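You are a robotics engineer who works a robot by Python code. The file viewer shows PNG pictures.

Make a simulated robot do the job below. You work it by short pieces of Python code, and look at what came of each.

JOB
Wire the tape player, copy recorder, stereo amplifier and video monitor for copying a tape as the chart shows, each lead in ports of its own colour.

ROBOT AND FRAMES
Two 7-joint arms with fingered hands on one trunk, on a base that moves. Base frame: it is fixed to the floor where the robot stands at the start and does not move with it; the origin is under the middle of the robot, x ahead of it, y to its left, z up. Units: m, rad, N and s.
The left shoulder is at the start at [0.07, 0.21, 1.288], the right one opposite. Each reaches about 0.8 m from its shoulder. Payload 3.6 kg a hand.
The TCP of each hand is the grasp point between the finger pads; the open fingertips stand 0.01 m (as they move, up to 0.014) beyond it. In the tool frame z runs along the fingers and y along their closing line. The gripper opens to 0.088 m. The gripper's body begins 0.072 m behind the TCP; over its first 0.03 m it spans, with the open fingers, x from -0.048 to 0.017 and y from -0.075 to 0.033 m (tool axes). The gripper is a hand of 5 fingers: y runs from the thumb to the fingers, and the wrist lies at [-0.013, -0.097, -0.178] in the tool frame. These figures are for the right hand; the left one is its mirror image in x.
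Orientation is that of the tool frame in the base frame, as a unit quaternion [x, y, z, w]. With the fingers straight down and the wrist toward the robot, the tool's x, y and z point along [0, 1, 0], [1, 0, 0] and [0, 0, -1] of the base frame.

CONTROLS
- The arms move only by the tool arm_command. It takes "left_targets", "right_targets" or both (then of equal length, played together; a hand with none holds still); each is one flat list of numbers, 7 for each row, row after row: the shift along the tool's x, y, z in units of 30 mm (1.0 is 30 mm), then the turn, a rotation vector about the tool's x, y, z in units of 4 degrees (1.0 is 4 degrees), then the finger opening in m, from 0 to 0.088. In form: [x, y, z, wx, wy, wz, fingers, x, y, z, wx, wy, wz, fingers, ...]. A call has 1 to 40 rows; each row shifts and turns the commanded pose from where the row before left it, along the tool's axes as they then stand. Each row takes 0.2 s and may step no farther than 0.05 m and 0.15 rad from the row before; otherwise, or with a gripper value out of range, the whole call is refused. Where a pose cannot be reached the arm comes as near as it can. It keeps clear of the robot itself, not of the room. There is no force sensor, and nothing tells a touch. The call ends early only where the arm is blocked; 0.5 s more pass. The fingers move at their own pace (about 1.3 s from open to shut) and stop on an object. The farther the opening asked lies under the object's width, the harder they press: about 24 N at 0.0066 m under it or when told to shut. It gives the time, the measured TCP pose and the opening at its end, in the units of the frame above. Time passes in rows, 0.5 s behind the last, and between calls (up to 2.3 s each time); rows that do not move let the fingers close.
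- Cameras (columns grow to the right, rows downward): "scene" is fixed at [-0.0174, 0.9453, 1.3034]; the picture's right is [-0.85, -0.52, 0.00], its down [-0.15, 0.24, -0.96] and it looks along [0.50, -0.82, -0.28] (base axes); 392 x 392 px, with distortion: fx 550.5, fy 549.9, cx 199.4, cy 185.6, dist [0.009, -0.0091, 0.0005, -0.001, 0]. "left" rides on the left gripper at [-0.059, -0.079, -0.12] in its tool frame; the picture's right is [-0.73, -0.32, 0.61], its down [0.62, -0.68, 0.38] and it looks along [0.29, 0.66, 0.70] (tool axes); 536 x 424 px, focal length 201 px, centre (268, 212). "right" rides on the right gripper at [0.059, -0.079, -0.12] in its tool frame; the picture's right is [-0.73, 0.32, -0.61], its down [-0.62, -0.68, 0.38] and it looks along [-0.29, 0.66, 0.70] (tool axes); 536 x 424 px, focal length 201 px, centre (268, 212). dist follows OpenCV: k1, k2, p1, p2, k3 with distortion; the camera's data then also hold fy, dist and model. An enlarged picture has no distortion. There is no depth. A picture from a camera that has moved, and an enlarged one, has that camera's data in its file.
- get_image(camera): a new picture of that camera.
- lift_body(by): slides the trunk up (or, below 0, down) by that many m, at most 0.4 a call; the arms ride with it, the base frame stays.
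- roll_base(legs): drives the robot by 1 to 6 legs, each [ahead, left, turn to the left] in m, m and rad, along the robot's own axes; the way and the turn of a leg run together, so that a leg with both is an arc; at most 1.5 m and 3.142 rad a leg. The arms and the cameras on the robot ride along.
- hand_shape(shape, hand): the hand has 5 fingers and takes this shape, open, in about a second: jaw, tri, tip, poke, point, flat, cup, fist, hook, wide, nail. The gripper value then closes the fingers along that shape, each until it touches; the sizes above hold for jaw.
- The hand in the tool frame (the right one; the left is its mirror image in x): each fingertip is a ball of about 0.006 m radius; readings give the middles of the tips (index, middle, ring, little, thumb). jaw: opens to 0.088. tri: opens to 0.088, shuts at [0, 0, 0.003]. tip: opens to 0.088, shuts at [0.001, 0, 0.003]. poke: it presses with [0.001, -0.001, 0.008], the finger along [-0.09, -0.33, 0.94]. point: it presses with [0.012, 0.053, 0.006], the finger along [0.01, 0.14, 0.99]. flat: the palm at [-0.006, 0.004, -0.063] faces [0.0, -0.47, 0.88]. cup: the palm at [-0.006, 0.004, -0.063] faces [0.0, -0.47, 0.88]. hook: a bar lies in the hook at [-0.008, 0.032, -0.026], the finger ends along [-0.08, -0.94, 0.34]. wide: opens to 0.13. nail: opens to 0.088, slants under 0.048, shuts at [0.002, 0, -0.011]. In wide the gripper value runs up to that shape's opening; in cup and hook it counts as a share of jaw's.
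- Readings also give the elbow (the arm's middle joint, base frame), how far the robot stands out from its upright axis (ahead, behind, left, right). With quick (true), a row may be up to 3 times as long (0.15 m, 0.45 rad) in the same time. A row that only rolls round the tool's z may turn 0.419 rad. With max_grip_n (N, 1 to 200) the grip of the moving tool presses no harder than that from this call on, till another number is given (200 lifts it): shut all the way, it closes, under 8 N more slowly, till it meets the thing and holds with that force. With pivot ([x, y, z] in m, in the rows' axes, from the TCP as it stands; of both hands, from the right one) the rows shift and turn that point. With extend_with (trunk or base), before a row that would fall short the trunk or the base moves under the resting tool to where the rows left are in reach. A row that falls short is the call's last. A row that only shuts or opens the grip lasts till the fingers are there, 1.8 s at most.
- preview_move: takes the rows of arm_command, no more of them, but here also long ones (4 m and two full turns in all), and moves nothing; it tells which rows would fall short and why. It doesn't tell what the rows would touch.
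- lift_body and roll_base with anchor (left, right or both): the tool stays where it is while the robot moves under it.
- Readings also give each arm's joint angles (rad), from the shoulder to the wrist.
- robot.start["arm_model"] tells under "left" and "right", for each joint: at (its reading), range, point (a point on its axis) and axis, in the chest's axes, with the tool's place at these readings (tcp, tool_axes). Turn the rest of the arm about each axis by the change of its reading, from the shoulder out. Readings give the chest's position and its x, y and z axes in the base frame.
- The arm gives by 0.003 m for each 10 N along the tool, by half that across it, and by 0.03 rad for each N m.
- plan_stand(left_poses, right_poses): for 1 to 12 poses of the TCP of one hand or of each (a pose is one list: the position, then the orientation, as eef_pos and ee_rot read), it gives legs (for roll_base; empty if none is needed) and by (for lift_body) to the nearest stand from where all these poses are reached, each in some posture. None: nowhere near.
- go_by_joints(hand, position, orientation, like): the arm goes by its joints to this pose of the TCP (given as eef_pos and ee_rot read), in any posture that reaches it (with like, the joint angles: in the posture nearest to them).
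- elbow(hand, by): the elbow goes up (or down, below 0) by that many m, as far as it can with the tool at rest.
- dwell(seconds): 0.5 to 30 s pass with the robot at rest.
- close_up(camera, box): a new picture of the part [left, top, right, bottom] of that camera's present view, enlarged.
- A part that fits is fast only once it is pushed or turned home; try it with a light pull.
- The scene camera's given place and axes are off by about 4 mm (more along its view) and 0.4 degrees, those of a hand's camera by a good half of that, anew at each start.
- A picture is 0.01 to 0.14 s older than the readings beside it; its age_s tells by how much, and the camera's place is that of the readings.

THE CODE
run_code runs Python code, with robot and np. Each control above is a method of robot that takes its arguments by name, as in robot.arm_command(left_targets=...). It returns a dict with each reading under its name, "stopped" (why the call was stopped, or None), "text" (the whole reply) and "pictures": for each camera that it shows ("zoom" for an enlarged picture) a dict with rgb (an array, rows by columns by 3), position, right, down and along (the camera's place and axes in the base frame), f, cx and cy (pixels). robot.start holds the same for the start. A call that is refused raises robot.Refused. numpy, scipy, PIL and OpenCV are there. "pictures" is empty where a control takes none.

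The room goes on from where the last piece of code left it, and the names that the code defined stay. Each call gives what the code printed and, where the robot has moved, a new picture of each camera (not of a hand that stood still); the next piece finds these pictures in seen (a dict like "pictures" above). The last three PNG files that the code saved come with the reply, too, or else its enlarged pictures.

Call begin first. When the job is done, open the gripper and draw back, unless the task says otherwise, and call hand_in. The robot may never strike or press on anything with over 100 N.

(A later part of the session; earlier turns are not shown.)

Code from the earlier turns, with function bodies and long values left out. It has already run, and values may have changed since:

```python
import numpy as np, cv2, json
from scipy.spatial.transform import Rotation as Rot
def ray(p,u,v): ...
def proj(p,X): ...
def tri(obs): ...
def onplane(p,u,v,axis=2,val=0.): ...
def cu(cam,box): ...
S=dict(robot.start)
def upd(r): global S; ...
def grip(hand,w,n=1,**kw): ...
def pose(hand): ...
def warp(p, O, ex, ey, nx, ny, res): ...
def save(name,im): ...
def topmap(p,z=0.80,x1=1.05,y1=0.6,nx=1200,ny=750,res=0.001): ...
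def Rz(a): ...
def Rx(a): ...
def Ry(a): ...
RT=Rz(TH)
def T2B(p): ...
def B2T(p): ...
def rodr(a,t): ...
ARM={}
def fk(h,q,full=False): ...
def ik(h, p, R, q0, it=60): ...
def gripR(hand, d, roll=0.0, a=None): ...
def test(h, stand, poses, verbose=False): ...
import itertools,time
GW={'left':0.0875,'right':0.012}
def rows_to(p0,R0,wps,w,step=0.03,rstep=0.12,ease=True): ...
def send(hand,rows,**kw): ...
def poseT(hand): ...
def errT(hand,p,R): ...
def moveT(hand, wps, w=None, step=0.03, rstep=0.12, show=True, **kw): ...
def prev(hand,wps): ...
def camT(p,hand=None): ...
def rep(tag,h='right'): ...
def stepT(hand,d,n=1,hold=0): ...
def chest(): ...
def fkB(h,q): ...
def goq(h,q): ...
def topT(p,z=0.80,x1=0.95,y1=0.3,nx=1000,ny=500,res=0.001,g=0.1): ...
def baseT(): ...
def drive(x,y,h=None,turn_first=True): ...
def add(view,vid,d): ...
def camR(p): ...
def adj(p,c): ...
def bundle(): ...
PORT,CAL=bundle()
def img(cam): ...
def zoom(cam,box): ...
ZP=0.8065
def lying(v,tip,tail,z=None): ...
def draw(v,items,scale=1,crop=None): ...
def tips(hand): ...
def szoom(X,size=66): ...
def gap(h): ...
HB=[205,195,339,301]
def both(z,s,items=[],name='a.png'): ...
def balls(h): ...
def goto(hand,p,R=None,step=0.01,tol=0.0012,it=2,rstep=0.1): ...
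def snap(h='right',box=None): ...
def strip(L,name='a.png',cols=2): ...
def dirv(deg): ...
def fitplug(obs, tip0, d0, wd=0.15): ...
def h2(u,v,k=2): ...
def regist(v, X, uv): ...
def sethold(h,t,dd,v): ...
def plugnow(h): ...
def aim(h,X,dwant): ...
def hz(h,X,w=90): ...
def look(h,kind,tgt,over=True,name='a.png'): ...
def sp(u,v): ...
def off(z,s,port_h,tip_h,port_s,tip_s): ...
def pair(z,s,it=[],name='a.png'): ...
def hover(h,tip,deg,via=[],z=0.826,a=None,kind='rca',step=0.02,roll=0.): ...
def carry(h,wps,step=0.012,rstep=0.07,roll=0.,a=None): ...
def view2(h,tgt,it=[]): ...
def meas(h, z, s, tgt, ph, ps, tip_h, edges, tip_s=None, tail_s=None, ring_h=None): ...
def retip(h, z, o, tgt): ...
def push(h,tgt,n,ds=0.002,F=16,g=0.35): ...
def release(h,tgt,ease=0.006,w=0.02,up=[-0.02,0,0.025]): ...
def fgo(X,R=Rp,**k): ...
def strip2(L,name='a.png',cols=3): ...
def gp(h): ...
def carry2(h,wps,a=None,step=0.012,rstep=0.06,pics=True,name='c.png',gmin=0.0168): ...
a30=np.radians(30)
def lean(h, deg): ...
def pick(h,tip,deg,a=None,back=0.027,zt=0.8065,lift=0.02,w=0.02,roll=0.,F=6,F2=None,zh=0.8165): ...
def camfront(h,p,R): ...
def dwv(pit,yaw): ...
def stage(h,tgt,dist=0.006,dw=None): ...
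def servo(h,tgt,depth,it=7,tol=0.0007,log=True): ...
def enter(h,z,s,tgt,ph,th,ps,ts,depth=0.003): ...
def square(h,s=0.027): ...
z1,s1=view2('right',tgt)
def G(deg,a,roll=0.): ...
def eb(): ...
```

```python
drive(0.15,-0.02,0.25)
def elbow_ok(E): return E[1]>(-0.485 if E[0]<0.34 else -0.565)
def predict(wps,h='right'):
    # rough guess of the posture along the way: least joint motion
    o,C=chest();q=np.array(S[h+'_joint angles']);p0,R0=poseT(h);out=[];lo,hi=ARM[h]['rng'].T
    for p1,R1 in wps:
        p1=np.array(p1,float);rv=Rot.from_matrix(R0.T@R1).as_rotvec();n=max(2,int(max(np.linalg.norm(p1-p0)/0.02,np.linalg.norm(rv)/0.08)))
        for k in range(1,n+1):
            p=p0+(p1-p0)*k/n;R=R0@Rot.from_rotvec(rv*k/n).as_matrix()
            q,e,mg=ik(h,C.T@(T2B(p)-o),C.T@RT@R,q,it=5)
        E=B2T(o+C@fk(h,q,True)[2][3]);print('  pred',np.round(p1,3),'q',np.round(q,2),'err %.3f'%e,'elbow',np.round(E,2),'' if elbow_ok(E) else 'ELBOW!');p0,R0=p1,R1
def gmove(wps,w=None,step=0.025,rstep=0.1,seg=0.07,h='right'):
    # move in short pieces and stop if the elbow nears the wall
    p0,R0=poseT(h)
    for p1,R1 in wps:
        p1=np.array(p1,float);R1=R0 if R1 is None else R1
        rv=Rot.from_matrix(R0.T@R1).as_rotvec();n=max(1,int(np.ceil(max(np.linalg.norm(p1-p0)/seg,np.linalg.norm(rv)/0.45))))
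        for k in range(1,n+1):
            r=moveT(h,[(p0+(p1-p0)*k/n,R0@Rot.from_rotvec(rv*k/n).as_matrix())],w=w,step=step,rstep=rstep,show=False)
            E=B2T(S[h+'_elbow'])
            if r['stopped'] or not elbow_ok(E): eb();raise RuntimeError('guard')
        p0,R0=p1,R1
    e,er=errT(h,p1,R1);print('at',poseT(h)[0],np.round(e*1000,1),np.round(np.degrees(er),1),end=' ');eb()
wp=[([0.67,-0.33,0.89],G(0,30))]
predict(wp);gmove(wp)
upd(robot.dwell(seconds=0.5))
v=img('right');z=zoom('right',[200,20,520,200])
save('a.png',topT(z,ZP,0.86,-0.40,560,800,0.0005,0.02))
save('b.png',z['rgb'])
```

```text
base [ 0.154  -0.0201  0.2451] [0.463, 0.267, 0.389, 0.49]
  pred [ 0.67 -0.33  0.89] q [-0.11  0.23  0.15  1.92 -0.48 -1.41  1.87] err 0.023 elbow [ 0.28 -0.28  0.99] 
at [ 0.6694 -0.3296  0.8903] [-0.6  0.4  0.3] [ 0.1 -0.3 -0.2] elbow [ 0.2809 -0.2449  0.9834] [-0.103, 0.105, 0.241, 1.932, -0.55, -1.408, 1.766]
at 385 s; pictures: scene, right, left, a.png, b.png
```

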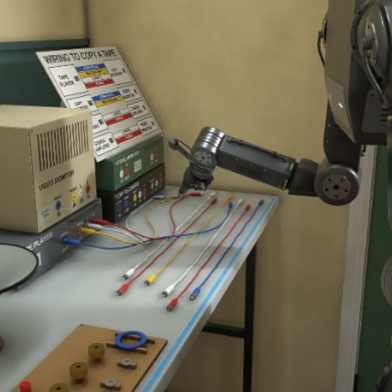

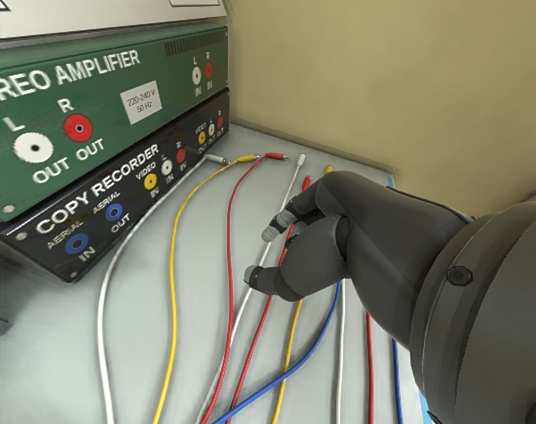

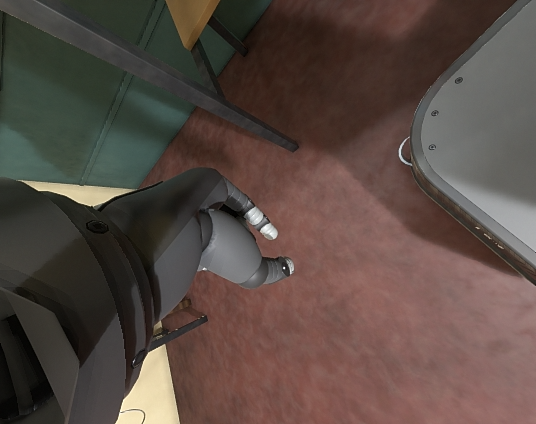

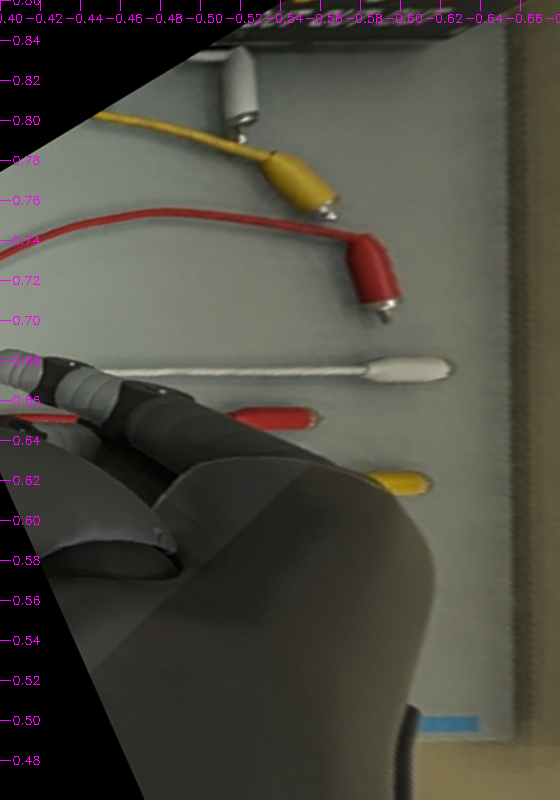

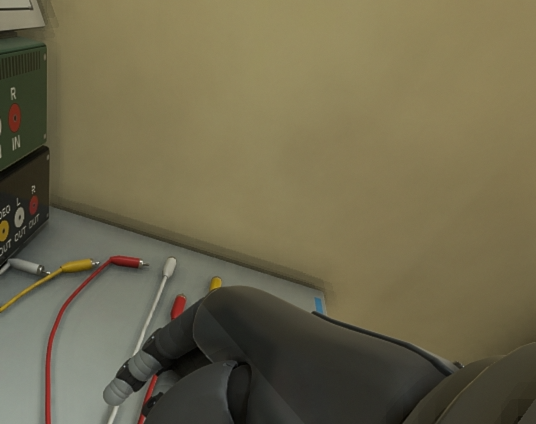

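```python
poses=[([0.585,-0.46,0.81],G(90,0)),([0.51,-0.56,0.81],G(90,-10)),([0.60,-0.42,0.81],G(190,0)),([0.72,-0.40,0.81],G(190,0)),([0.60,-0.42,0.81],G(10,28)),([0.72,-0.40,0.81],G(10,28)),([0.81,-0.296,0.84],G(0,32,0.2)),([0.81,-0.46,0.84],G(0,32,0.3)),([0.81,-0.52,0.81],G(0,30)),([0.72,-0.585,0.81],G(15,10))]
b=baseT()
for zc in (1.29,1.38):
    print(zc);test('right',(b[0],b[1],b[2],zc),poses,True)
```

```text
1.29
[-0.79  1.34 -0.11  1.6   0.01 -0.21  1.53] 0.0 0.36 elbow [ 0.31 -0.5   1.22]
[ 0.04  1.6  -1.42  1.52 -1.08 -0.47  2.83] 0.0 0.17 elbow [ 0.35 -0.5   1.27]
[ 0.27  1.12 -0.72  0.93  2.08 -1.28 -2.16] 0.0 0.13 elbow [ 0.39 -0.45  1.15]
[ 0.91  0.68 -0.73  0.04  1.64 -1.41 -2.39] 0.0395 0.0 elbow [ 0.52 -0.33  1.15]
[-0.34  0.12  0.5   1.8  -0.28 -0.94  1.54] 0.0 0.47 elbow [ 0.21 -0.27  1.  ]
[ 0.04  0.19  0.41  1.44 -0.4  -0.97  1.56] 0.0 0.45 elbow [ 0.32 -0.26  0.99]
[ 0.42  0.    0.45  1.22 -0.61 -1.08  1.74] 0.0 0.34 elbow [ 0.42 -0.18  1.02]
[ 0.38  0.52  0.25  0.95  0.05 -0.97  1.71] 0.0 0.44 elbow [ 0.43 -0.33  1.06]
[ 0.56  0.5   0.31  0.52 -0.49 -0.66  1.83] 0.0 0.48 elbow [ 0.47 -0.32  1.08]
[ 0.25  0.87 -0.2   0.8   0.32 -0.83  1.48] 0.0 0.58 elbow [ 0.4  -0.41  1.1 ]
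1.38
[-0.32  1.05 -0.45  1.23  0.34 -0.09  0.95] 0.0 0.83 elbow [ 0.31 -0.47  1.22]
[-0.63  0.97 -0.11  1.13 -0.06  0.02  1.1 ] 0.0 0.52 elbow [ 0.25 -0.47  1.22]
[ 0.39  0.79 -0.53  0.41  1.77 -1.37 -2.41] 0.018 0.04 elbow [ 0.43 -0.38  1.18]
[ 0.79  0.61 -0.64  0.03  1.59 -1.41 -2.45] 0.0825 0.0 elbow [ 0.51 -0.31  1.21]
[-0.25  0.11  0.47  1.41 -0.45 -0.66  1.71] 0.0 0.51 elbow [ 0.23 -0.26  1.08]
[ 0.15  0.19  0.42  1.01 -0.6  -0.66  1.78] 0.0 0.59 elbow [ 0.35 -0.26  1.09]
[ 0.49  0.09  0.39  0.74 -0.72 -0.79  2.04] 0.0 0.49 elbow [ 0.44 -0.2   1.12]
[ 0.57  0.5   0.15  0.38 -0.02 -0.56  1.76] 0.0114 0.35 elbow [ 0.47 -0.31  1.17]
[ 0.58  0.4   1.16  0.33 -1.43 -0.36  1.94] 0.0744 0.3 elbow [ 0.46 -0.31  1.16]
[ 0.45  0.74 -0.58  0.38  0.36 -0.54  1.61] 0.0316 0.34 elbow [ 0.44 -0.37  1.18]
at 385 s; pictures: none, as the robot has not moved
```

```python
wp=[([0.62,-0.42,0.89],G(45,15)),([0.60,-0.52,0.88],G(90,-5))]
predict(wp);gmove(wp)
upd(robot.dwell(seconds=0.5))
v=img('right');s1=szoom([0.58,-0.5,0.81],80)
save('a.png',topT(v,ZP,0.72,-0.34,640,520,0.0005,0.02));save('b.png',draw(s1,[],2))
```

```text
pred [ 0.62 -0.42  0.89] q [-0.52  0.6   0.46  1.95  0.32 -1.06  1.09] err 0.000 elbow [ 0.22 -0.41  1.06] 
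  pred [ 0.6  -0.52  0.88] q [-1.02  1.11  0.54  1.63  1.05 -0.44  0.19] err 0.000 elbow [ 0.25 -0.5   1.2 ] ELBOW!
elbow [ 0.2338 -0.4885  1.1696] [-0.894, 0.983, 0.569, 1.648, 1.035, -0.574, 0.052]
Traceback (most recent call last):
  File "code88", line 3, in <module>
    predict(wp);gmove(wp)
                ~~~~~^^^^
  File "code86", line 22, in gmove
    if r['stopped'] or not elbow_ok(E): eb();raise RuntimeError('guard')
                                             ^^^^^^^^^^^^^^^^^^^^^^^^^^^
RuntimeError: guard
at 391 s; pictures: scene, right
```

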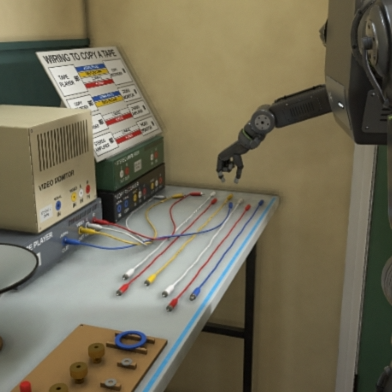

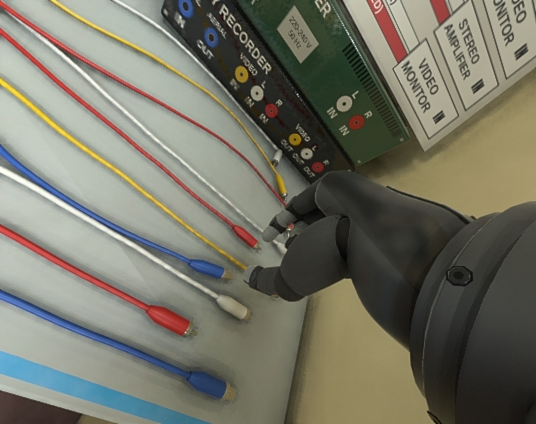

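```python
upd(robot.dwell(seconds=0.5))
z=zoom('right',[130,220,330,410])
save('a.png',topT(z,ZP,0.68,-0.42,480,440,0.0005,0.02))
drive(0.19,0.06,0.1);eb()
```

```text
STOPPED: stopped in leg 1: the robot was blocked (the scanner: something stands in an arm's way); the commanded pose is now the measured one
base [ 0.1575 -0.018   0.1991] [0.35, 0.267, 0.389, 0.644]
elbow [ 0.2129 -0.4925  1.172 ] [-0.894, 0.983, 0.569, 1.648, 1.033, -0.574, 0.054]
at 394 s; pictures: scene, right, left, a.png
```

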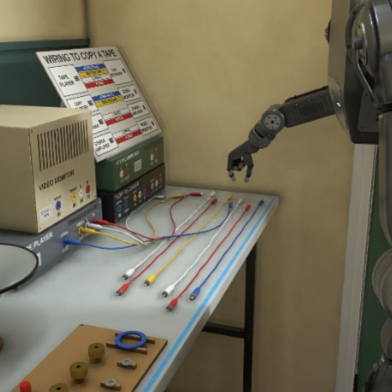

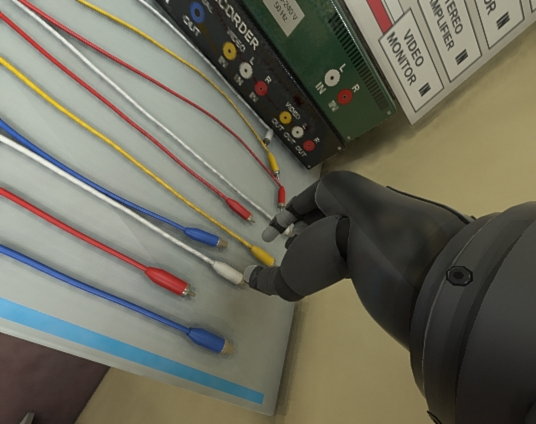

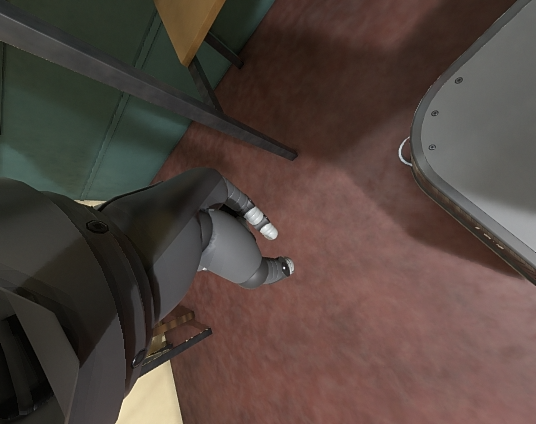

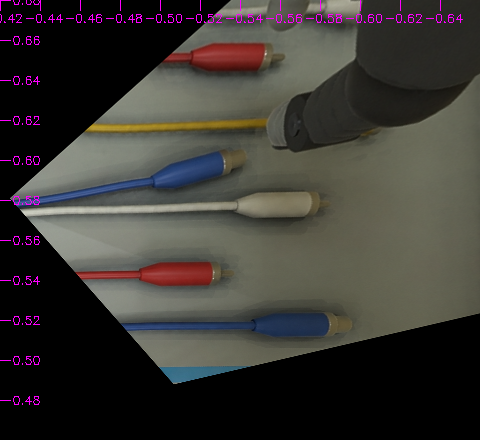

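```python
drive(0.19,0.07);eb();print(poseT('right')[0])
r=upd(robot.elbow(hand='right',by=-0.05));eb()
```

```text
base [0.1852 0.0656 0.2011] [0.35, 0.267, 0.389, 0.645]
elbow [ 0.2441 -0.4054  1.1718] [-0.894, 0.983, 0.569, 1.648, 1.033, -0.574, 0.054]
[ 0.6082 -0.4548  0.8799]
elbow [ 0.2352 -0.3808  1.1274] [-0.721, 0.824, 0.621, 1.649, 0.995, -0.747, -0.119]
at 397 s; pictures: scene, right, left
```

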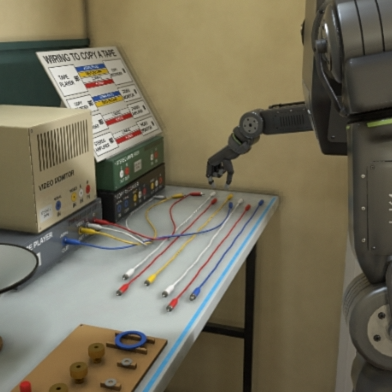

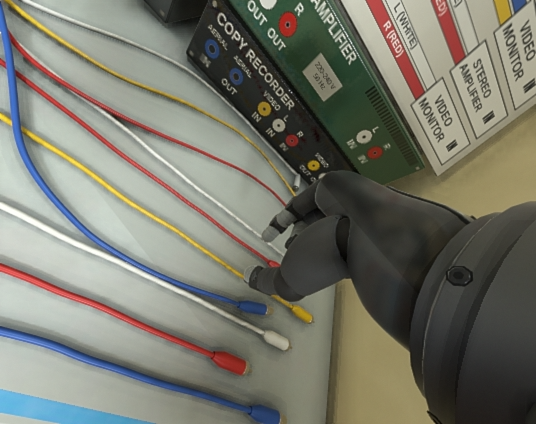

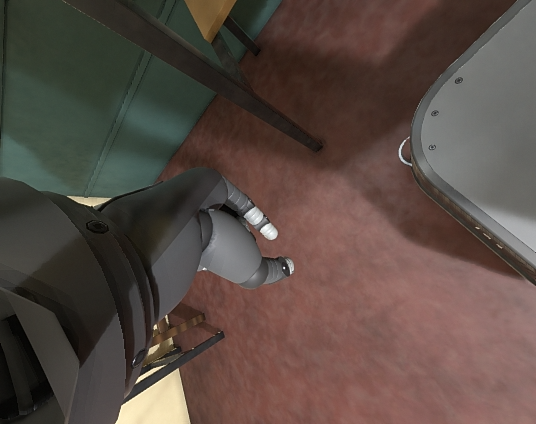

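```python
tip=np.array([0.602,-0.542,ZP]);hd=106
g=tip+dirv(hd)*0.025
wp=[([g[0],g[1],0.86],G(hd,-5)),([g[0],g[1],0.826],G(hd,-5))]
predict(wp+[([0.596,-0.45,0.825],G(185,-10))]);gmove(wp,w=0.018)
upd(robot.dwell(seconds=0.5))
z1=zoom('right',HB);s1=szoom(g);pair(z1,s1,[('aer',tip,-dirv(hd))])
```

```text
pred [ 0.595 -0.518  0.86 ] q [-0.61  0.93  0.58  1.19  1.66 -0.8  -1.07] err 0.000 elbow [ 0.27 -0.39  1.14] 
  pred [ 0.595 -0.518  0.826] q [-0.49  0.9   0.48  1.07  1.68 -0.78 -1.18] err 0.000 elbow [ 0.28 -0.38  1.12] 
  pred [ 0.596 -0.45   0.825] q [ 0.1   1.04 -0.13  0.62  1.84 -1.41 -2.49] err 0.031 elbow [ 0.39 -0.37  1.13] 
at [ 0.5967 -0.5175  0.8246] [ 1.6  0.4 -1.4] [ 0.1 -0.5  0. ] elbow [ 0.2838 -0.3783  1.1143] [-0.478, 0.874, 0.52, 1.073, 1.639, -0.803, -1.182]
at 400 s; pictures: scene, right, a.png
```

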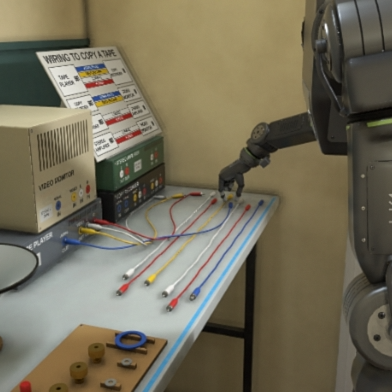

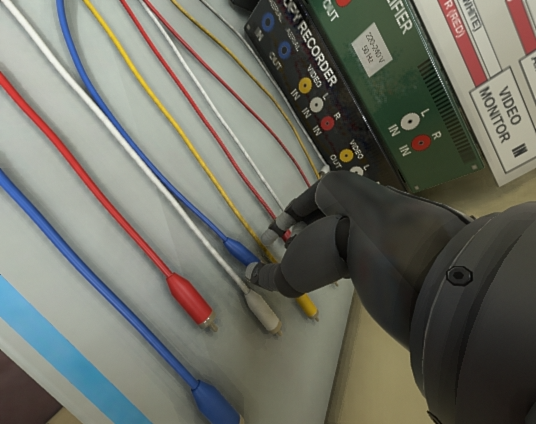

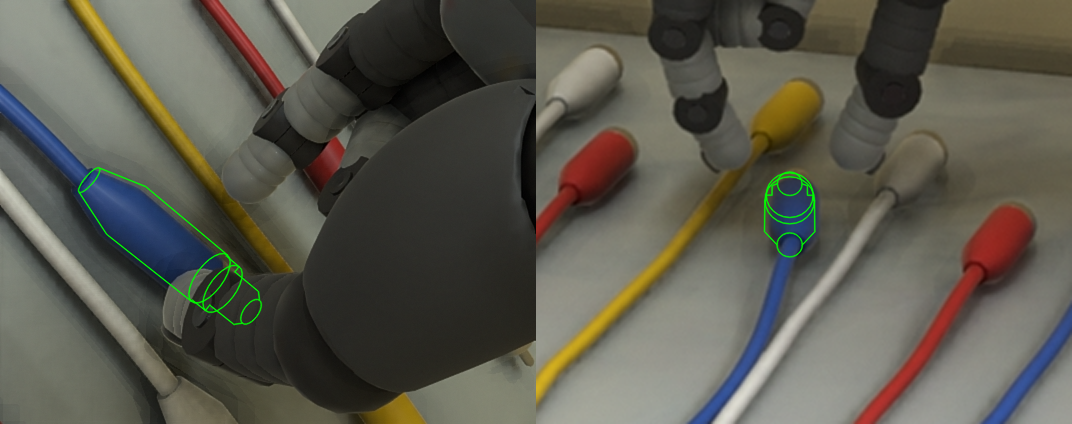

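```python
predict([([g[0],g[1],0.826],G(hd,-22)),([0.596,-0.45,0.825],G(165,-22)),([0.596,-0.45,0.825],G(175,-22)),([0.596,-0.45,0.825],G(185,-22)),([0.596,-0.42,0.825],G(185,-22))])
```

```text
pred [ 0.595 -0.518  0.826] q [-0.64  0.83  0.5   1.33  1.29 -0.48 -0.94] err 0.000 elbow [ 0.25 -0.38  1.12] 
  pred [ 0.596 -0.45   0.825] q [-0.41  0.9   0.41  1.05  1.85 -1.16 -2.26] err 0.000 elbow [ 0.3  -0.38  1.11] 
  pred [ 0.596 -0.45   0.825] q [-0.3   0.94  0.33  0.92  1.86 -1.3  -2.43] err 0.000 elbow [ 0.32 -0.38  1.11] 
  pred [ 0.596 -0.45   0.825] q [-0.15  0.97  0.2   0.77  1.84 -1.41 -2.6 ] err 0.007 elbow [ 0.35 -0.38  1.12] 
  pred [ 0.596 -0.42   0.825] q [-0.29  0.95  0.25  0.98  1.86 -1.35 -2.49] err 0.000 elbow [ 0.32 -0.38  1.12]
at 400 s; pictures: none, as the robot has not moved
```

```python
def lay(h='right',z=0.8105,w=0.02,up=0.03):
    stepT(h,[0,0,z-poseT(h)[0][2]],n=3,hold=1);GW[h]=w;grip(h,w);stepT(h,[0,0,up],n=3)
am=np.radians(-22)
z1,s1=pick('right',tip,hd,a=am,back=-0.025,zt=0.804,F=6,w=0.017,lift=0.012)
ok=carry2('right',[([0.597,-0.47,0.824],135),([0.597,-0.425,0.822],182)],a=am,step=0.016,rstep=0.12)
if ok: lay(w=0.018)
z1=zoom('right',HB);s1=szoom([0.597,-0.425,0.81]);pair(z1,s1,name='b.png')
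```

```text
right at [ 0.5954 -0.5179  0.8168] err [0.2 0.  0.3] [-0.   0.5 -0.3] [-0.614, 0.812, 0.487, 1.307, 1.278, -0.482, -0.953]
down [ 0.5952 -0.5168  0.8095] balls [0.8058 0.8083]
shut [ 0.5972 -0.5141  0.8109] gap 20.1 open 0.4 idx [0.6 8.5 4. ] th [ -1.2 -11.5   2.9] balls [0.807  0.8086]
up [ 0.5961 -0.5185  0.8203] gap 19.7 open 0.0 idx [0.7 9.2 5. ] th [ -0.9 -10.4   3.9]
[ 0.5972 -0.4686  0.8245] 135 gap 19.7 open 0.0  [-0.599, 0.794, 0.539, 1.297, 1.705, -0.771, -1.735]
[ 0.5968 -0.4277  0.822 ] 182 gap 18.2 open 0.0  [-0.319, 0.97, 0.229, 0.976, 1.927, -1.288, -2.482]
at 415 s; pictures: scene, right, a.png, c.png, b.png
```

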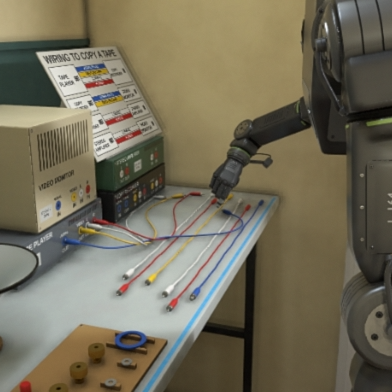

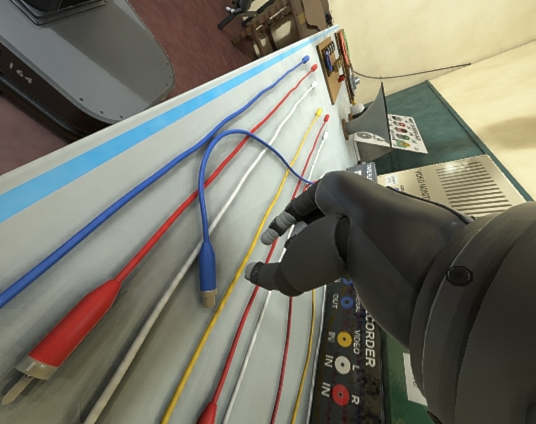

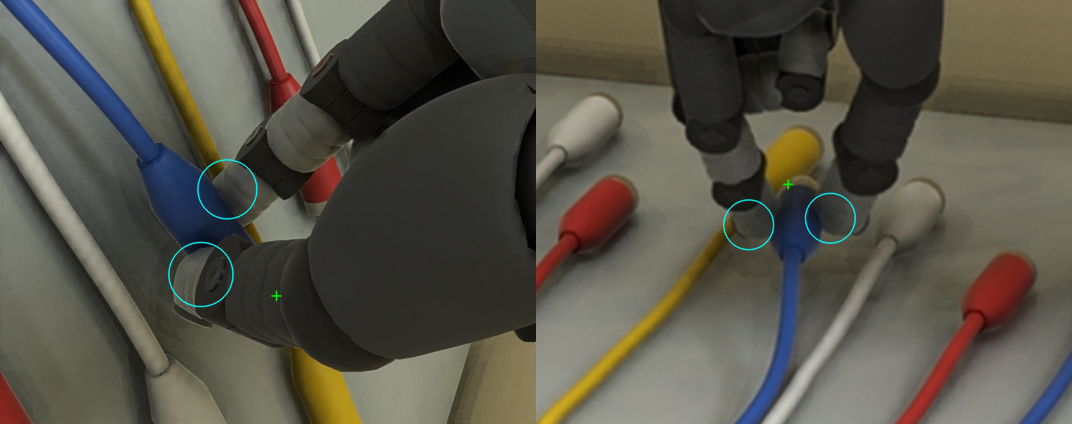

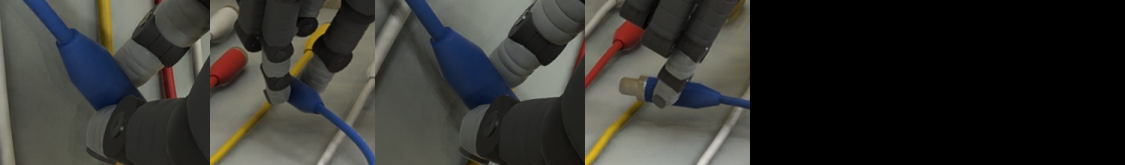

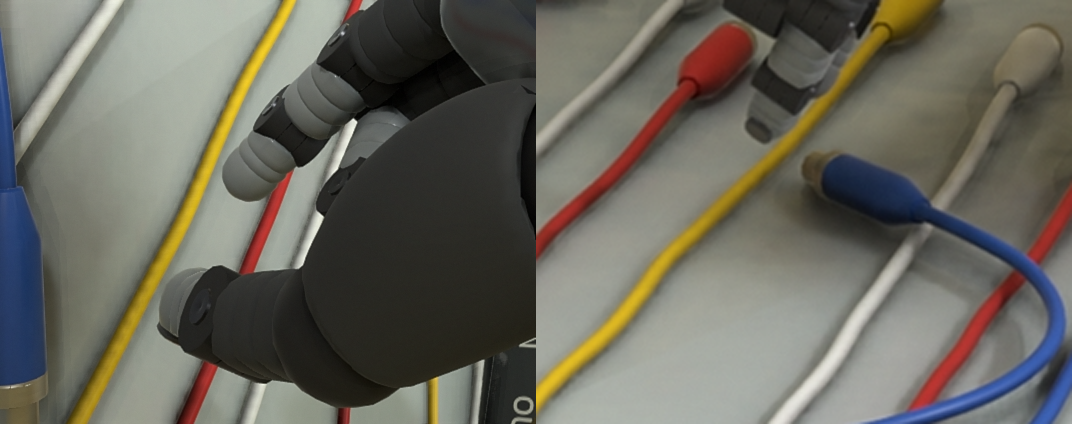

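```python
def ikm(h,p,R,seeds):
    best=None
    for q in seeds:
        q1,e,mg=ik(h,p,R,q,it=45);sc=mg if e<1e-3 else -e
        if best is None or sc>best[0]: best=(sc,q1)
    return best
seedsR=[np.array([0.5,0.3,0.0,1.0,-0.8,-1.0,2.3]),np.array([0.8,0.8,-0.8,1.2,-0.8,-1.0,2.8])]
poses=[([0.59,-0.46,0.809],G(-55,27)),([0.517,-0.568,0.809],G(-90,27)),([0.543,-0.51,0.809],G(-90,27)),([0.577,-0.558,0.809],G(-90,27)),([0.618,-0.59,0.809],G(-90,27)),([0.675,-0.60,0.809],G(-90,27)),([0.70,-0.5,0.809],G(-50,27)),([0.81,-0.3,0.84],G(0,32,0.2)),([0.81,-0.55,0.84],G(0,32,0.3))]
res=[];t0=time.time()
for st in itertools.product((0.2,0.28),(0.05,-0.07,-0.18),(-0.3,0.1,0.5),(1.22,1.32)):
    Rb=Rz(st[2]);o=np.array([st[0],st[1],st[3]])
    sc=np.array([ikm('right',Rb.T@(np.array(p)-o),Rb.T@R,seedsR)[0] for p,R in poses]);res.append((np.minimum(sc,0.2).sum(),st,sc))
res.sort(key=lambda r:-r[0])
for r in res[:12]: print(r[1],np.round(r[2],2))
print(time.time()-t0)
```

```text
(0.28, 0.05, 0.5, 1.22) [0.36 0.31 0.35 0.3  0.22 0.1  0.44 0.06 0.42]
(0.28, -0.07, 0.5, 1.32) [-0.01  0.34  0.36  0.31  0.26  0.17  0.25  0.26  0.58]
(0.2, -0.07, 0.5, 1.22) [0.1  0.34 0.33 0.27 0.2  0.08 0.34 0.17 0.26]
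(0.28, 0.05, 0.5, 1.32) [ 0.3   0.26  0.29  0.24  0.16 -0.04  0.44  0.36  0.75]
(0.28, -0.07, 0.5, 1.22) [0.02 0.39 0.41 0.36 0.31 0.23 0.22 0.06 0.21]
(0.2, -0.07, 0.5, 1.32) [ 0.12  0.29  0.29  0.23  0.14 -0.02  0.41  0.32  0.67]
(0.2, 0.05, 0.5, 1.22) [ 0.44  0.27  0.29  0.2   0.06 -0.04  0.42  0.15  0.81]
(0.28, 0.05, 0.1, 1.22) [0.05 0.36 0.34 0.29 0.19 0.01 0.25 0.11 0.68]
(0.2, -0.18, 0.5, 1.32) [-0.07  0.3   0.19  0.25  0.18  0.07  0.17  0.24  0.37]
(0.28, 0.05, 0.1, 1.32) [ 0.18  0.33  0.33  0.24 -0.01 -0.04  0.4   0.34  0.71]
(0.28, -0.07, 0.1, 1.32) [-0.    0.2   0.06  0.23  0.22  0.08  0.13  0.25  0.49]
(0.2, 0.05, 0.1, 1.22) [ 0.17  0.25  0.23  0.14 -0.01 -0.07  0.35  0.19  0.62]
13.227579116821289
at 415 s; pictures: none, as the robot has not moved
```

```python
def path_test(st,poses,q,h='right'):
    Rb=Rz(st[2]);o=np.array([st[0],st[1],st[3]])
    for p,R in poses:
        q,e,mg=ik(h,Rb.T@(np.array(p)-o),Rb.T@R,q,it=45);P=fk(h,q,True)[2]
        print(np.round(p,2),np.round(q,2),'e %.3f m %.2f'%(e,mg),'elbow',np.round(Rb@P[3]+o,2),'wrist',np.round(Rb@P[5]+o,2))
for st in((0.27,0.02,0.5,1.27),(0.25,0.05,0.4,1.25)):
    print(st)
    path_test(st,[([0.72,-0.4,0.86],G(0,28)),([0.66,-0.47,0.85],G(-30,27)),([0.59,-0.46,0.809],G(-55,27)),([0.56,-0.53,0.83],G(-75,27)),([0.517,-0.568,0.809],G(-90,27)),([0.618,-0.59,0.809],G(-90,27)),([0.675,-0.60,0.809],G(-90,27)),([0.70,-0.5,0.83],G(-50,27)),([0.75,-0.4,0.84],G(-20,27)),([0.81,-0.3,0.84],G(0,32,0.2))],np.array([0.2,0.2,0.3,1.5,-0.5,-1.0,1.7]))
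```

```text
(0.27, 0.02, 0.5, 1.27)
[ 0.72 -0.4   0.86] [-0.33 -0.04  0.98  2.02 -0.21 -1.15  1.38] e 0.000 m 0.27 elbow [ 0.36 -0.18  0.97] wrist [ 0.63 -0.3   1.01]
[ 0.66 -0.47  0.85] [ 0.29 -0.13  1.59  1.91 -0.62 -1.05  1.17] e 0.000 m 0.27 elbow [ 0.5  -0.08  0.98] wrist [ 0.63 -0.34  1.  ]
[ 0.59 -0.46  0.81] [ 0.56 -0.13  1.91  1.83 -1.   -0.89  1.47] e 0.000 m 0.27 elbow [ 0.56 -0.05  1.  ] wrist [ 0.62 -0.33  0.96]
[ 0.56 -0.53  0.83] [ 0.6   0.18  1.99  1.63 -1.25 -1.01  1.68] e 0.000 m 0.40 elbow [ 0.61 -0.13  1.02] wrist [ 0.63 -0.42  0.98]
[ 0.52 -0.57  0.81] [ 0.5   0.36  2.08  1.38 -1.34 -1.11  1.95] e 0.000 m 0.30 elbow [ 0.6  -0.19  1.02] wrist [ 0.61 -0.48  0.96]
[ 0.62 -0.59  0.81] [ 0.55  0.56  1.97  0.95 -1.56 -1.2   2.26] e 0.000 m 0.21 elbow [ 0.62 -0.24  1.05] wrist [ 0.71 -0.5   0.96]
[ 0.68 -0.6   0.81] [ 0.47  0.77  1.83  0.46 -1.51 -1.32  2.55] e 0.000 m 0.09 elbow [ 0.62 -0.3   1.09] wrist [ 0.77 -0.51  0.96]
[ 0.7  -0.5   0.83] [ 0.63  0.09  1.76  1.54 -1.2  -0.92  1.55] e 0.000 m 0.49 elbow [ 0.61 -0.1   1.02] wrist [ 0.72 -0.37  0.98]
[ 0.75 -0.4   0.84] [ 0.54 -0.21  1.57  1.82 -0.8  -0.86  1.08] e 0.000 m 0.19 elbow [ 0.55 -0.03  1.01] wrist [ 0.7  -0.28  0.99]
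[ 0.81 -0.3   0.84] [ 0.18 -0.22  1.11  1.88 -0.38 -1.1   1.18] e 0.000 m 0.18 elbow [ 0.47 -0.06  0.97] wrist [ 0.71 -0.23  1.  ]
(0.25, 0.05, 0.4, 1.25)
[ 0.72 -0.4   0.86] [-0.15  0.03  0.97  1.96 -0.22 -1.2   1.23] e 0.000 m 0.22 elbow [ 0.38 -0.16  0.95] wrist [ 0.63 -0.3   1.01]
[ 0.66 -0.47  0.85] [ 0.46 -0.07  1.55  1.84 -0.73 -1.01  1.06] e 0.000 m 0.33 elbow [ 0.52 -0.07  0.98] wrist [ 0.63 -0.34  1.  ]
[ 0.59 -0.46  0.81] [ 0.65 -0.1   1.82  1.78 -1.11 -0.88  1.45] e 0.000 m 0.31 elbow [ 0.56 -0.04  1.  ] wrist [ 0.62 -0.33  0.96]
[ 0.56 -0.53  0.83] [ 0.73  0.21  1.9   1.56 -1.39 -1.    1.71] e 0.000 m 0.42 elbow [ 0.6  -0.13  1.03] wrist [ 0.63 -0.42  0.98]
[ 0.52 -0.57  0.81] [ 0.63  0.4   1.98  1.3  -1.5  -1.1   1.99] e 0.000 m 0.31 elbow [ 0.59 -0.19  1.03] wrist [ 0.61 -0.48  0.96]
[ 0.62 -0.59  0.81] [ 0.65  0.62  1.86  0.76 -1.66 -1.25  2.35] e 0.000 m 0.16 elbow [ 0.6  -0.25  1.06] wrist [ 0.71 -0.5   0.96]
[ 0.68 -0.6   0.81] [ 0.64  0.74  1.71  0.46 -1.58 -1.34  2.53] e 0.019 m 0.07 elbow [ 0.59 -0.28  1.08] wrist [ 0.76 -0.49  0.97]
[ 0.7  -0.5   0.83] [ 0.73  0.12  1.67  1.44 -1.32 -0.92  1.58] e 0.000 m 0.49 elbow [ 0.6  -0.1   1.03] wrist [ 0.72 -0.37  0.98]
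[ 0.75 -0.4   0.84] [ 0.62 -0.17  1.49  1.74 -0.88 -0.87  1.06] e 0.000 m 0.23 elbow [ 0.55 -0.02  1.  ] wrist [ 0.7  -0.28  0.99]
[ 0.81 -0.3   0.84] [ 0.35 -0.2   1.12  1.8  -0.45 -1.1   1.04] e 0.000 m 0.21 elbow [ 0.49 -0.04  0.97] wrist [ 0.71 -0.23  1.  ]
at 415 s; pictures: none, as the robot has not moved
```

```python
gmove([([0.60,-0.42,0.89],G(150,-15)),([0.60,-0.40,0.90],G(90,5)),([0.62,-0.38,0.90],G(20,28))])
b=baseT();p,R=poseT('right');rel=Rz(-b[2])@(p-np.r_[b[:2],0]);print('hand after',Rz(0.45)@rel+[0.25,0.03,0],S['stands out'],S['chest position'])
```

```text
at [ 0.6194 -0.3795  0.9004] [-0.6  0.5  0.4] [ 0.1 -0.2 -0. ] elbow [ 0.2236 -0.2294  1.0056] [-0.398, 0.22, 0.679, 2.019, 0.126, -1.068, 1.143]
hand after [ 0.7805 -0.2943  0.9004] [0.348, 0.267, 0.389, 0.566] [0.1674, 0.1055, 1.2903]
at 427 s; pictures: scene, right
```

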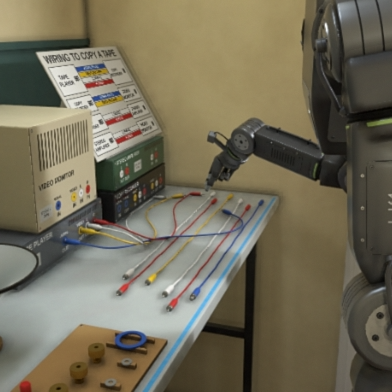

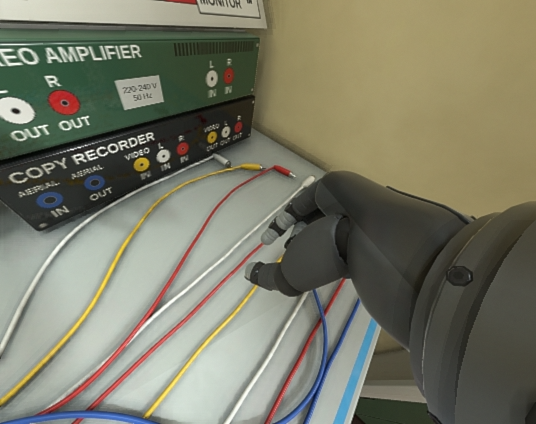

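```python
gmove([([0.575,-0.41,0.89],G(10,28))])
drive(0.25,0.03,0.45,turn_first=False);print(poseT('right')[0]);eb()
v=img('right');save('a.png',topT(v,ZP,0.86,-0.15,800,640,0.0006,0.05))
predict([([0.66,-0.44,0.87],G(-20,27)),([0.59,-0.46,0.85],G(-55,27))])
```

```text
at [ 0.5756 -0.4088  0.8891] [ 0.6  1.2 -0.9] [ 0.1 -0.4  0.2] elbow [ 0.1881 -0.2367  1.0218] [-0.525, 0.223, 0.702, 2.037, 0.056, -1.051, 1.363]
base [0.2533 0.0262 0.4561] [0.297, 0.267, 0.389, 0.582]
[ 0.748  -0.3343  0.889 ]
elbow [ 0.3318 -0.263   1.0212] [-0.524, 0.225, 0.7, 2.037, 0.052, -1.056, 1.361]
  pred [ 0.66 -0.44  0.87] q [-0.36  0.05  0.93  1.95 -0.34 -1.32  1.72] err 0.000 elbow [ 0.34 -0.2   1.  ] 
  pred [ 0.59 -0.46  0.85] q [-0.02 -0.09  1.23  1.84 -0.74 -1.41  1.89] err 0.013 elbow [ 0.41 -0.12  0.98]
at 430 s; pictures: scene, right, left, a.png
```

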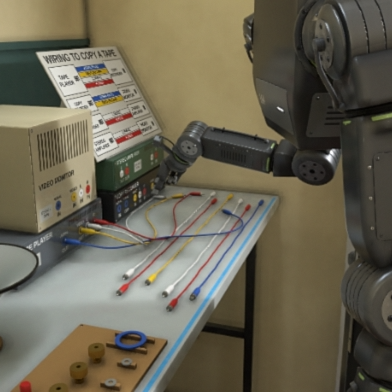

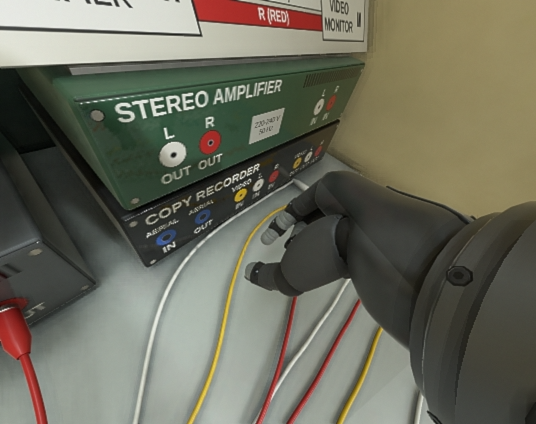

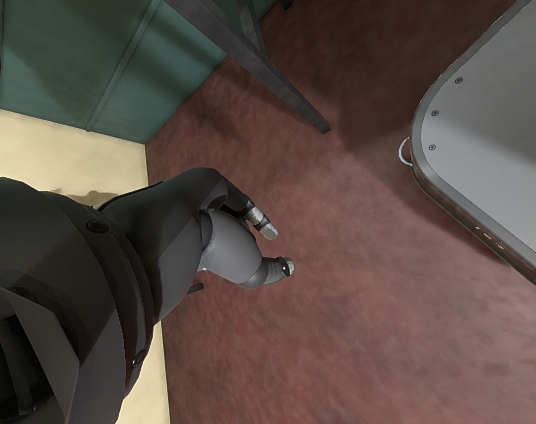

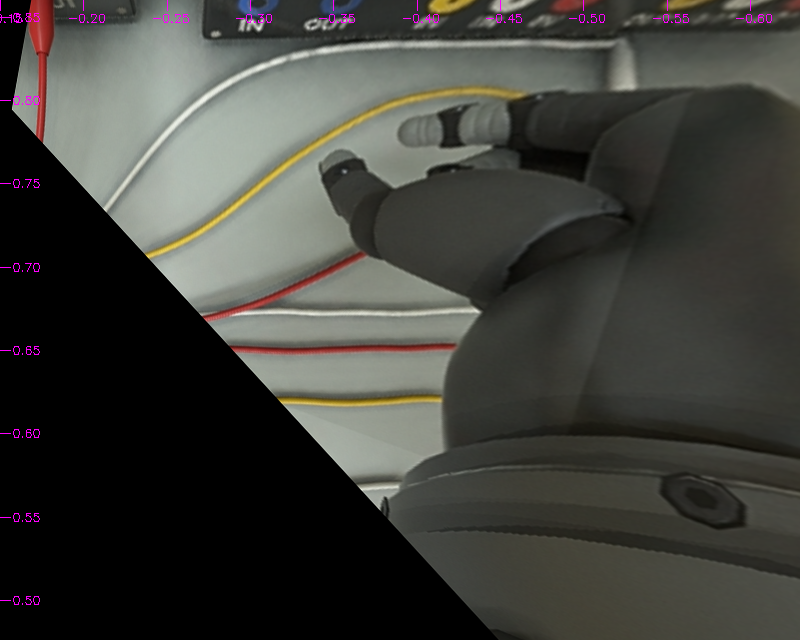

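```python
s=zoom('scene',[85,110,175,200]);z=zoom('right',[300,10,420,105])
pair(z,dict(s),name='a.png');save('b.png',draw(s,[],2))
```

```text
at 430 s; pictures: a.png, b.png
```

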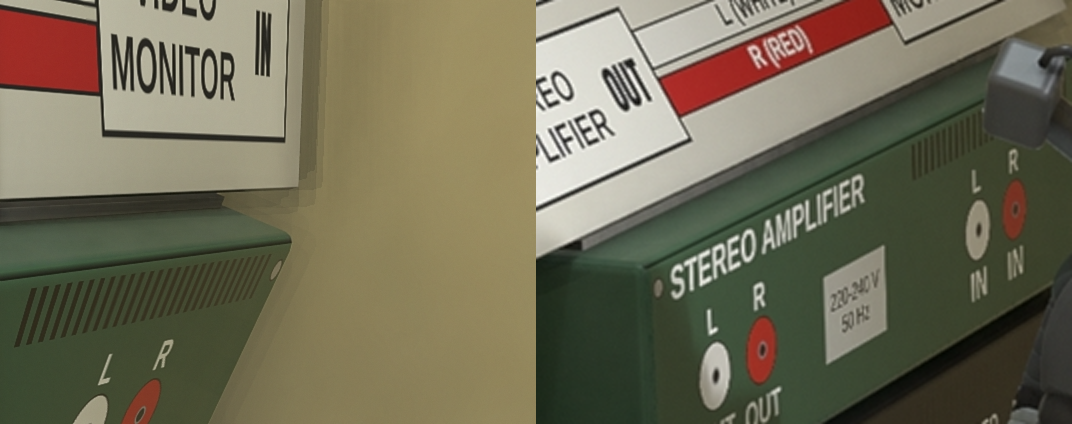

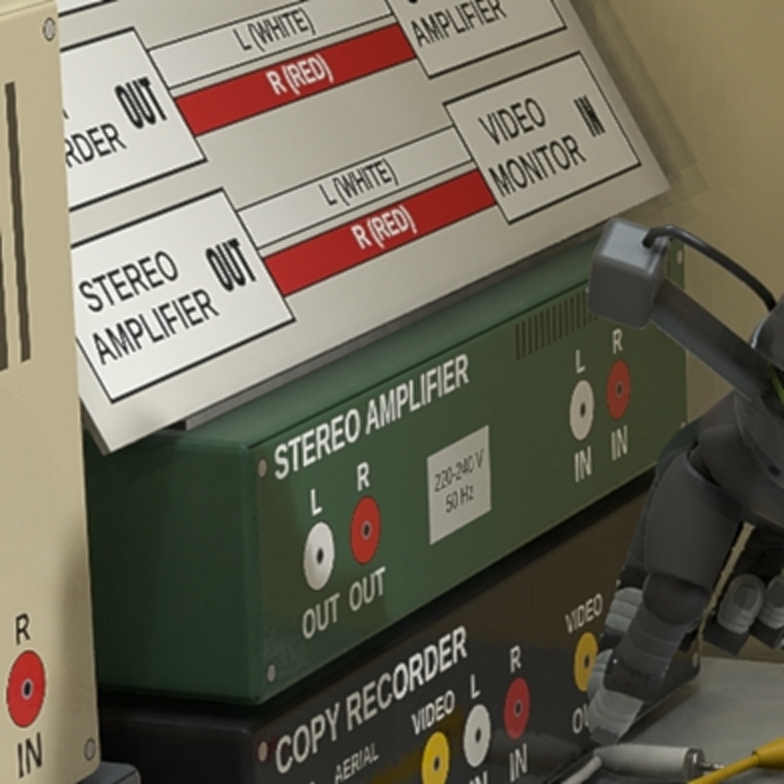

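```python
print('chart corner',tri([(z,298,187),(s,*h2(669,186))]),'screw',tri([(z,276,269),(s,*h2(679,256))]))
for n,uv in {'amp_Lout':(320,555),'amp_Rout':(366,529),'amp_Lin':(582,410),'amp_Rin':(619,389)}.items(): print(n,(proj(s,PORT[n])+.5)*2-.5,uv)
wp=[([0.68,-0.42,0.88],G(0,27)),([0.63,-0.45,0.86],G(-30,27)),([0.585,-0.455,0.845],G(-55,27))]
prev('right',wp)
gmove(wp,w=0.02)
upd(robot.dwell(seconds=0.5))
z1=zoom('right',[170,180,360,330]);save('a.png',z1['rgb'])
```

```text
chart corner (array([ 0.8609, -0.6565,  0.9796]), [0.0003, 0.0003]) screw (array([ 0.8352, -0.6028,  0.9662]), [0.0003, 0.0003])
amp_Lout [317.8022 556.8426] (320, 555)
amp_Rout [363.9102 533.0937] (366, 529)
amp_Lin [580.6374 412.727 ] (582, 410)
amp_Rin [616.6033 394.0879] (619, 389)
every row is in reach
right fingertips at the last pose, as now bent (base frame): [[0.66, -0.328, 0.843], [0.653, -0.297, 0.877], [0.644, -0.284, 0.878], [0.636, -0.276, 0.878], [0.681, -0.305, 0.843]]
at [ 0.5844 -0.4535  0.8444] [-0.6  1.5 -0.6] [ 0.   0.1 -0. ] elbow [ 0.4034 -0.1153  0.9811] [-0.012, -0.127, 1.248, 1.848, -0.75, -1.415, 1.888]
at 437 s; pictures: scene, right, a.png
```

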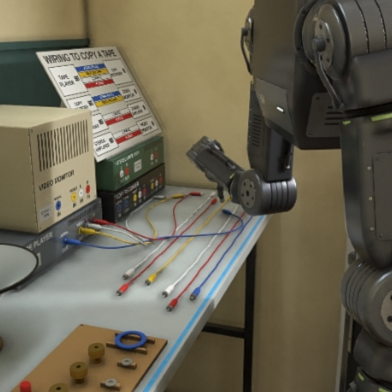

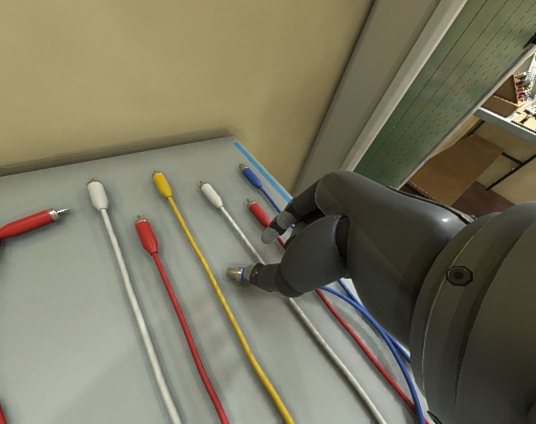

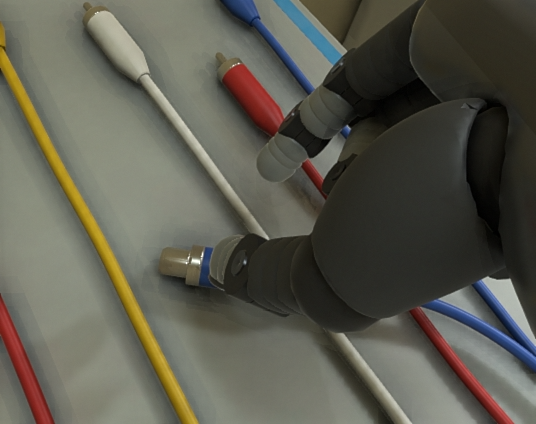

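```python
t,dd=fitplug([(z1,'c',0,(162,261)),(z1,'e',0.006,(213,247)),(z1,'e',0.006,(210,287)),(z1,'c',0.013,(206,266)),(s1,'c',0,sp(810,168)),(s1,'c',0.047,sp(925,211))],np.array([0.605,-0.475,ZP]),dirv(-45),wd=0.4)
print(onplane(z1,162,261,2,0.805))
deg=np.degrees(np.arctan2(dd[1],dd[0]));g=t-dd*0.028
gmove([([g[0],g[1],0.828],G(deg,27))])
upd(robot.dwell(seconds=0.5))
z1=zoom('right',HB);s1=szoom(g);pair(z1,s1,[('aer',t,dd)])
```

```text
tip [ 0.6041 -0.4677  0.8067] yaw -39.5 pitch -3.8 maxres 1.1
[ 0.6039 -0.4684  0.805 ]
at [ 0.5818 -0.4508  0.8296] [-0.7 -0.9  1.6] [-0.2 -0.2 -0. ] elbow [ 0.3347 -0.1493  0.9907] [-0.286, -0.127, 1.075, 1.887, -0.522, -1.302, 1.892]
at 439 s; pictures: scene, right, a.png
```

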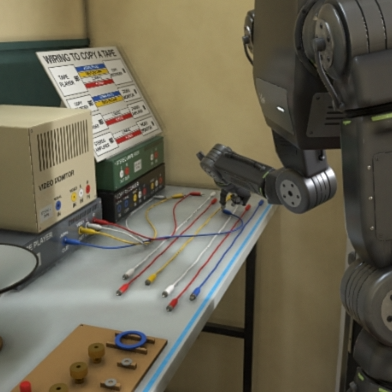

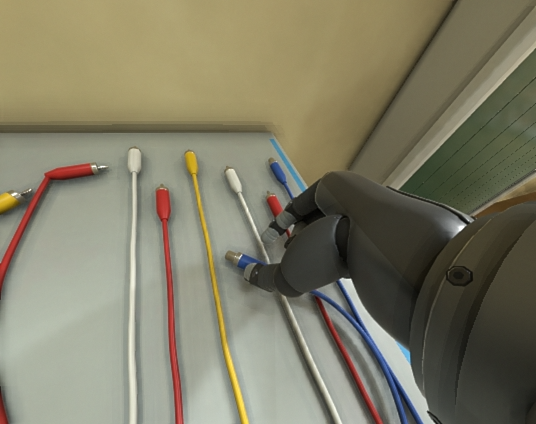

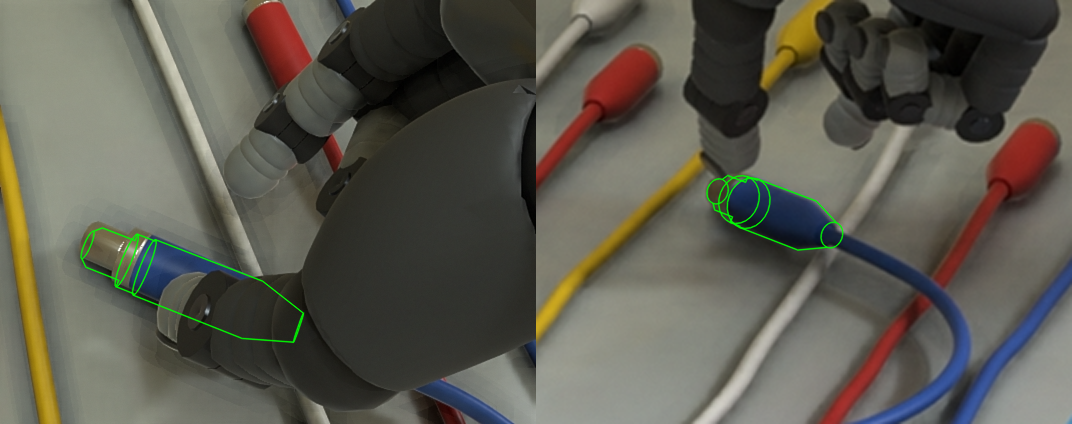

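```python
a28=np.radians(28)
z1,s1=pick('right',t+[0.0005,0.001,0],deg,a=a28,back=0.025,zt=0.803,F=7,F2=6,w=0.017)
tgt=PORT['cr_Ain'].copy()
ok=carry2('right',[([0.63,-0.44,0.838],-25),([0.69,-0.39,0.842],-10),([0.735,-0.33,0.843],0,0.1,a30),([0.77,-0.297,0.843],0,0.15,a30)],a=a28,step=0.016,rstep=0.08)
if ok:
    z1=zoom('right',[170,195,294,293]);s1=szoom(tgt+[-0.04,0,0]);pair(z1,s1)
```

```text
right at [ 0.5859 -0.451   0.8167] err [ 0.7 -0.2  0.2] [ 0.2 -0.  -0. ] [-0.33, -0.096, 1.016, 1.834, -0.511, -1.285, 1.986]
down [ 0.584  -0.4505  0.8112] balls [0.8081 0.8091]
shut [ 0.5833 -0.451   0.8097] gap 17.6 open 0.2 idx [1.1 6.3 4. ] th [  2.  -11.2   2.4] balls [0.8067 0.8085]
up [ 0.5872 -0.4523  0.828 ] gap 19.1 open 0.2 idx [1.3 4.8 4.4] th [ -0.2 -14.2   3.6]
[ 0.6287 -0.4397  0.8378] -25 gap 19.8 open 0.2  [-0.464, 0.03, 0.857, 1.902, -0.365, -1.285, 1.941]
[ 0.6896 -0.3905  0.8425] -10 gap 19.8 open 0.2  [-0.44, 0.077, 0.728, 1.923, -0.342, -1.216, 1.836]
[ 0.7348 -0.3294  0.8434] 0 gap 19.8 open 0.2  [-0.428, 0.161, 0.595, 1.936, -0.225, -1.204, 1.826]
[ 0.7698 -0.2979  0.8426] 0 gap 19.8 open 0.2  [-0.33, 0.22, 0.503, 1.878, -0.22, -1.279, 1.899]
at 450 s; pictures: scene, right, c.png, a.png
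```

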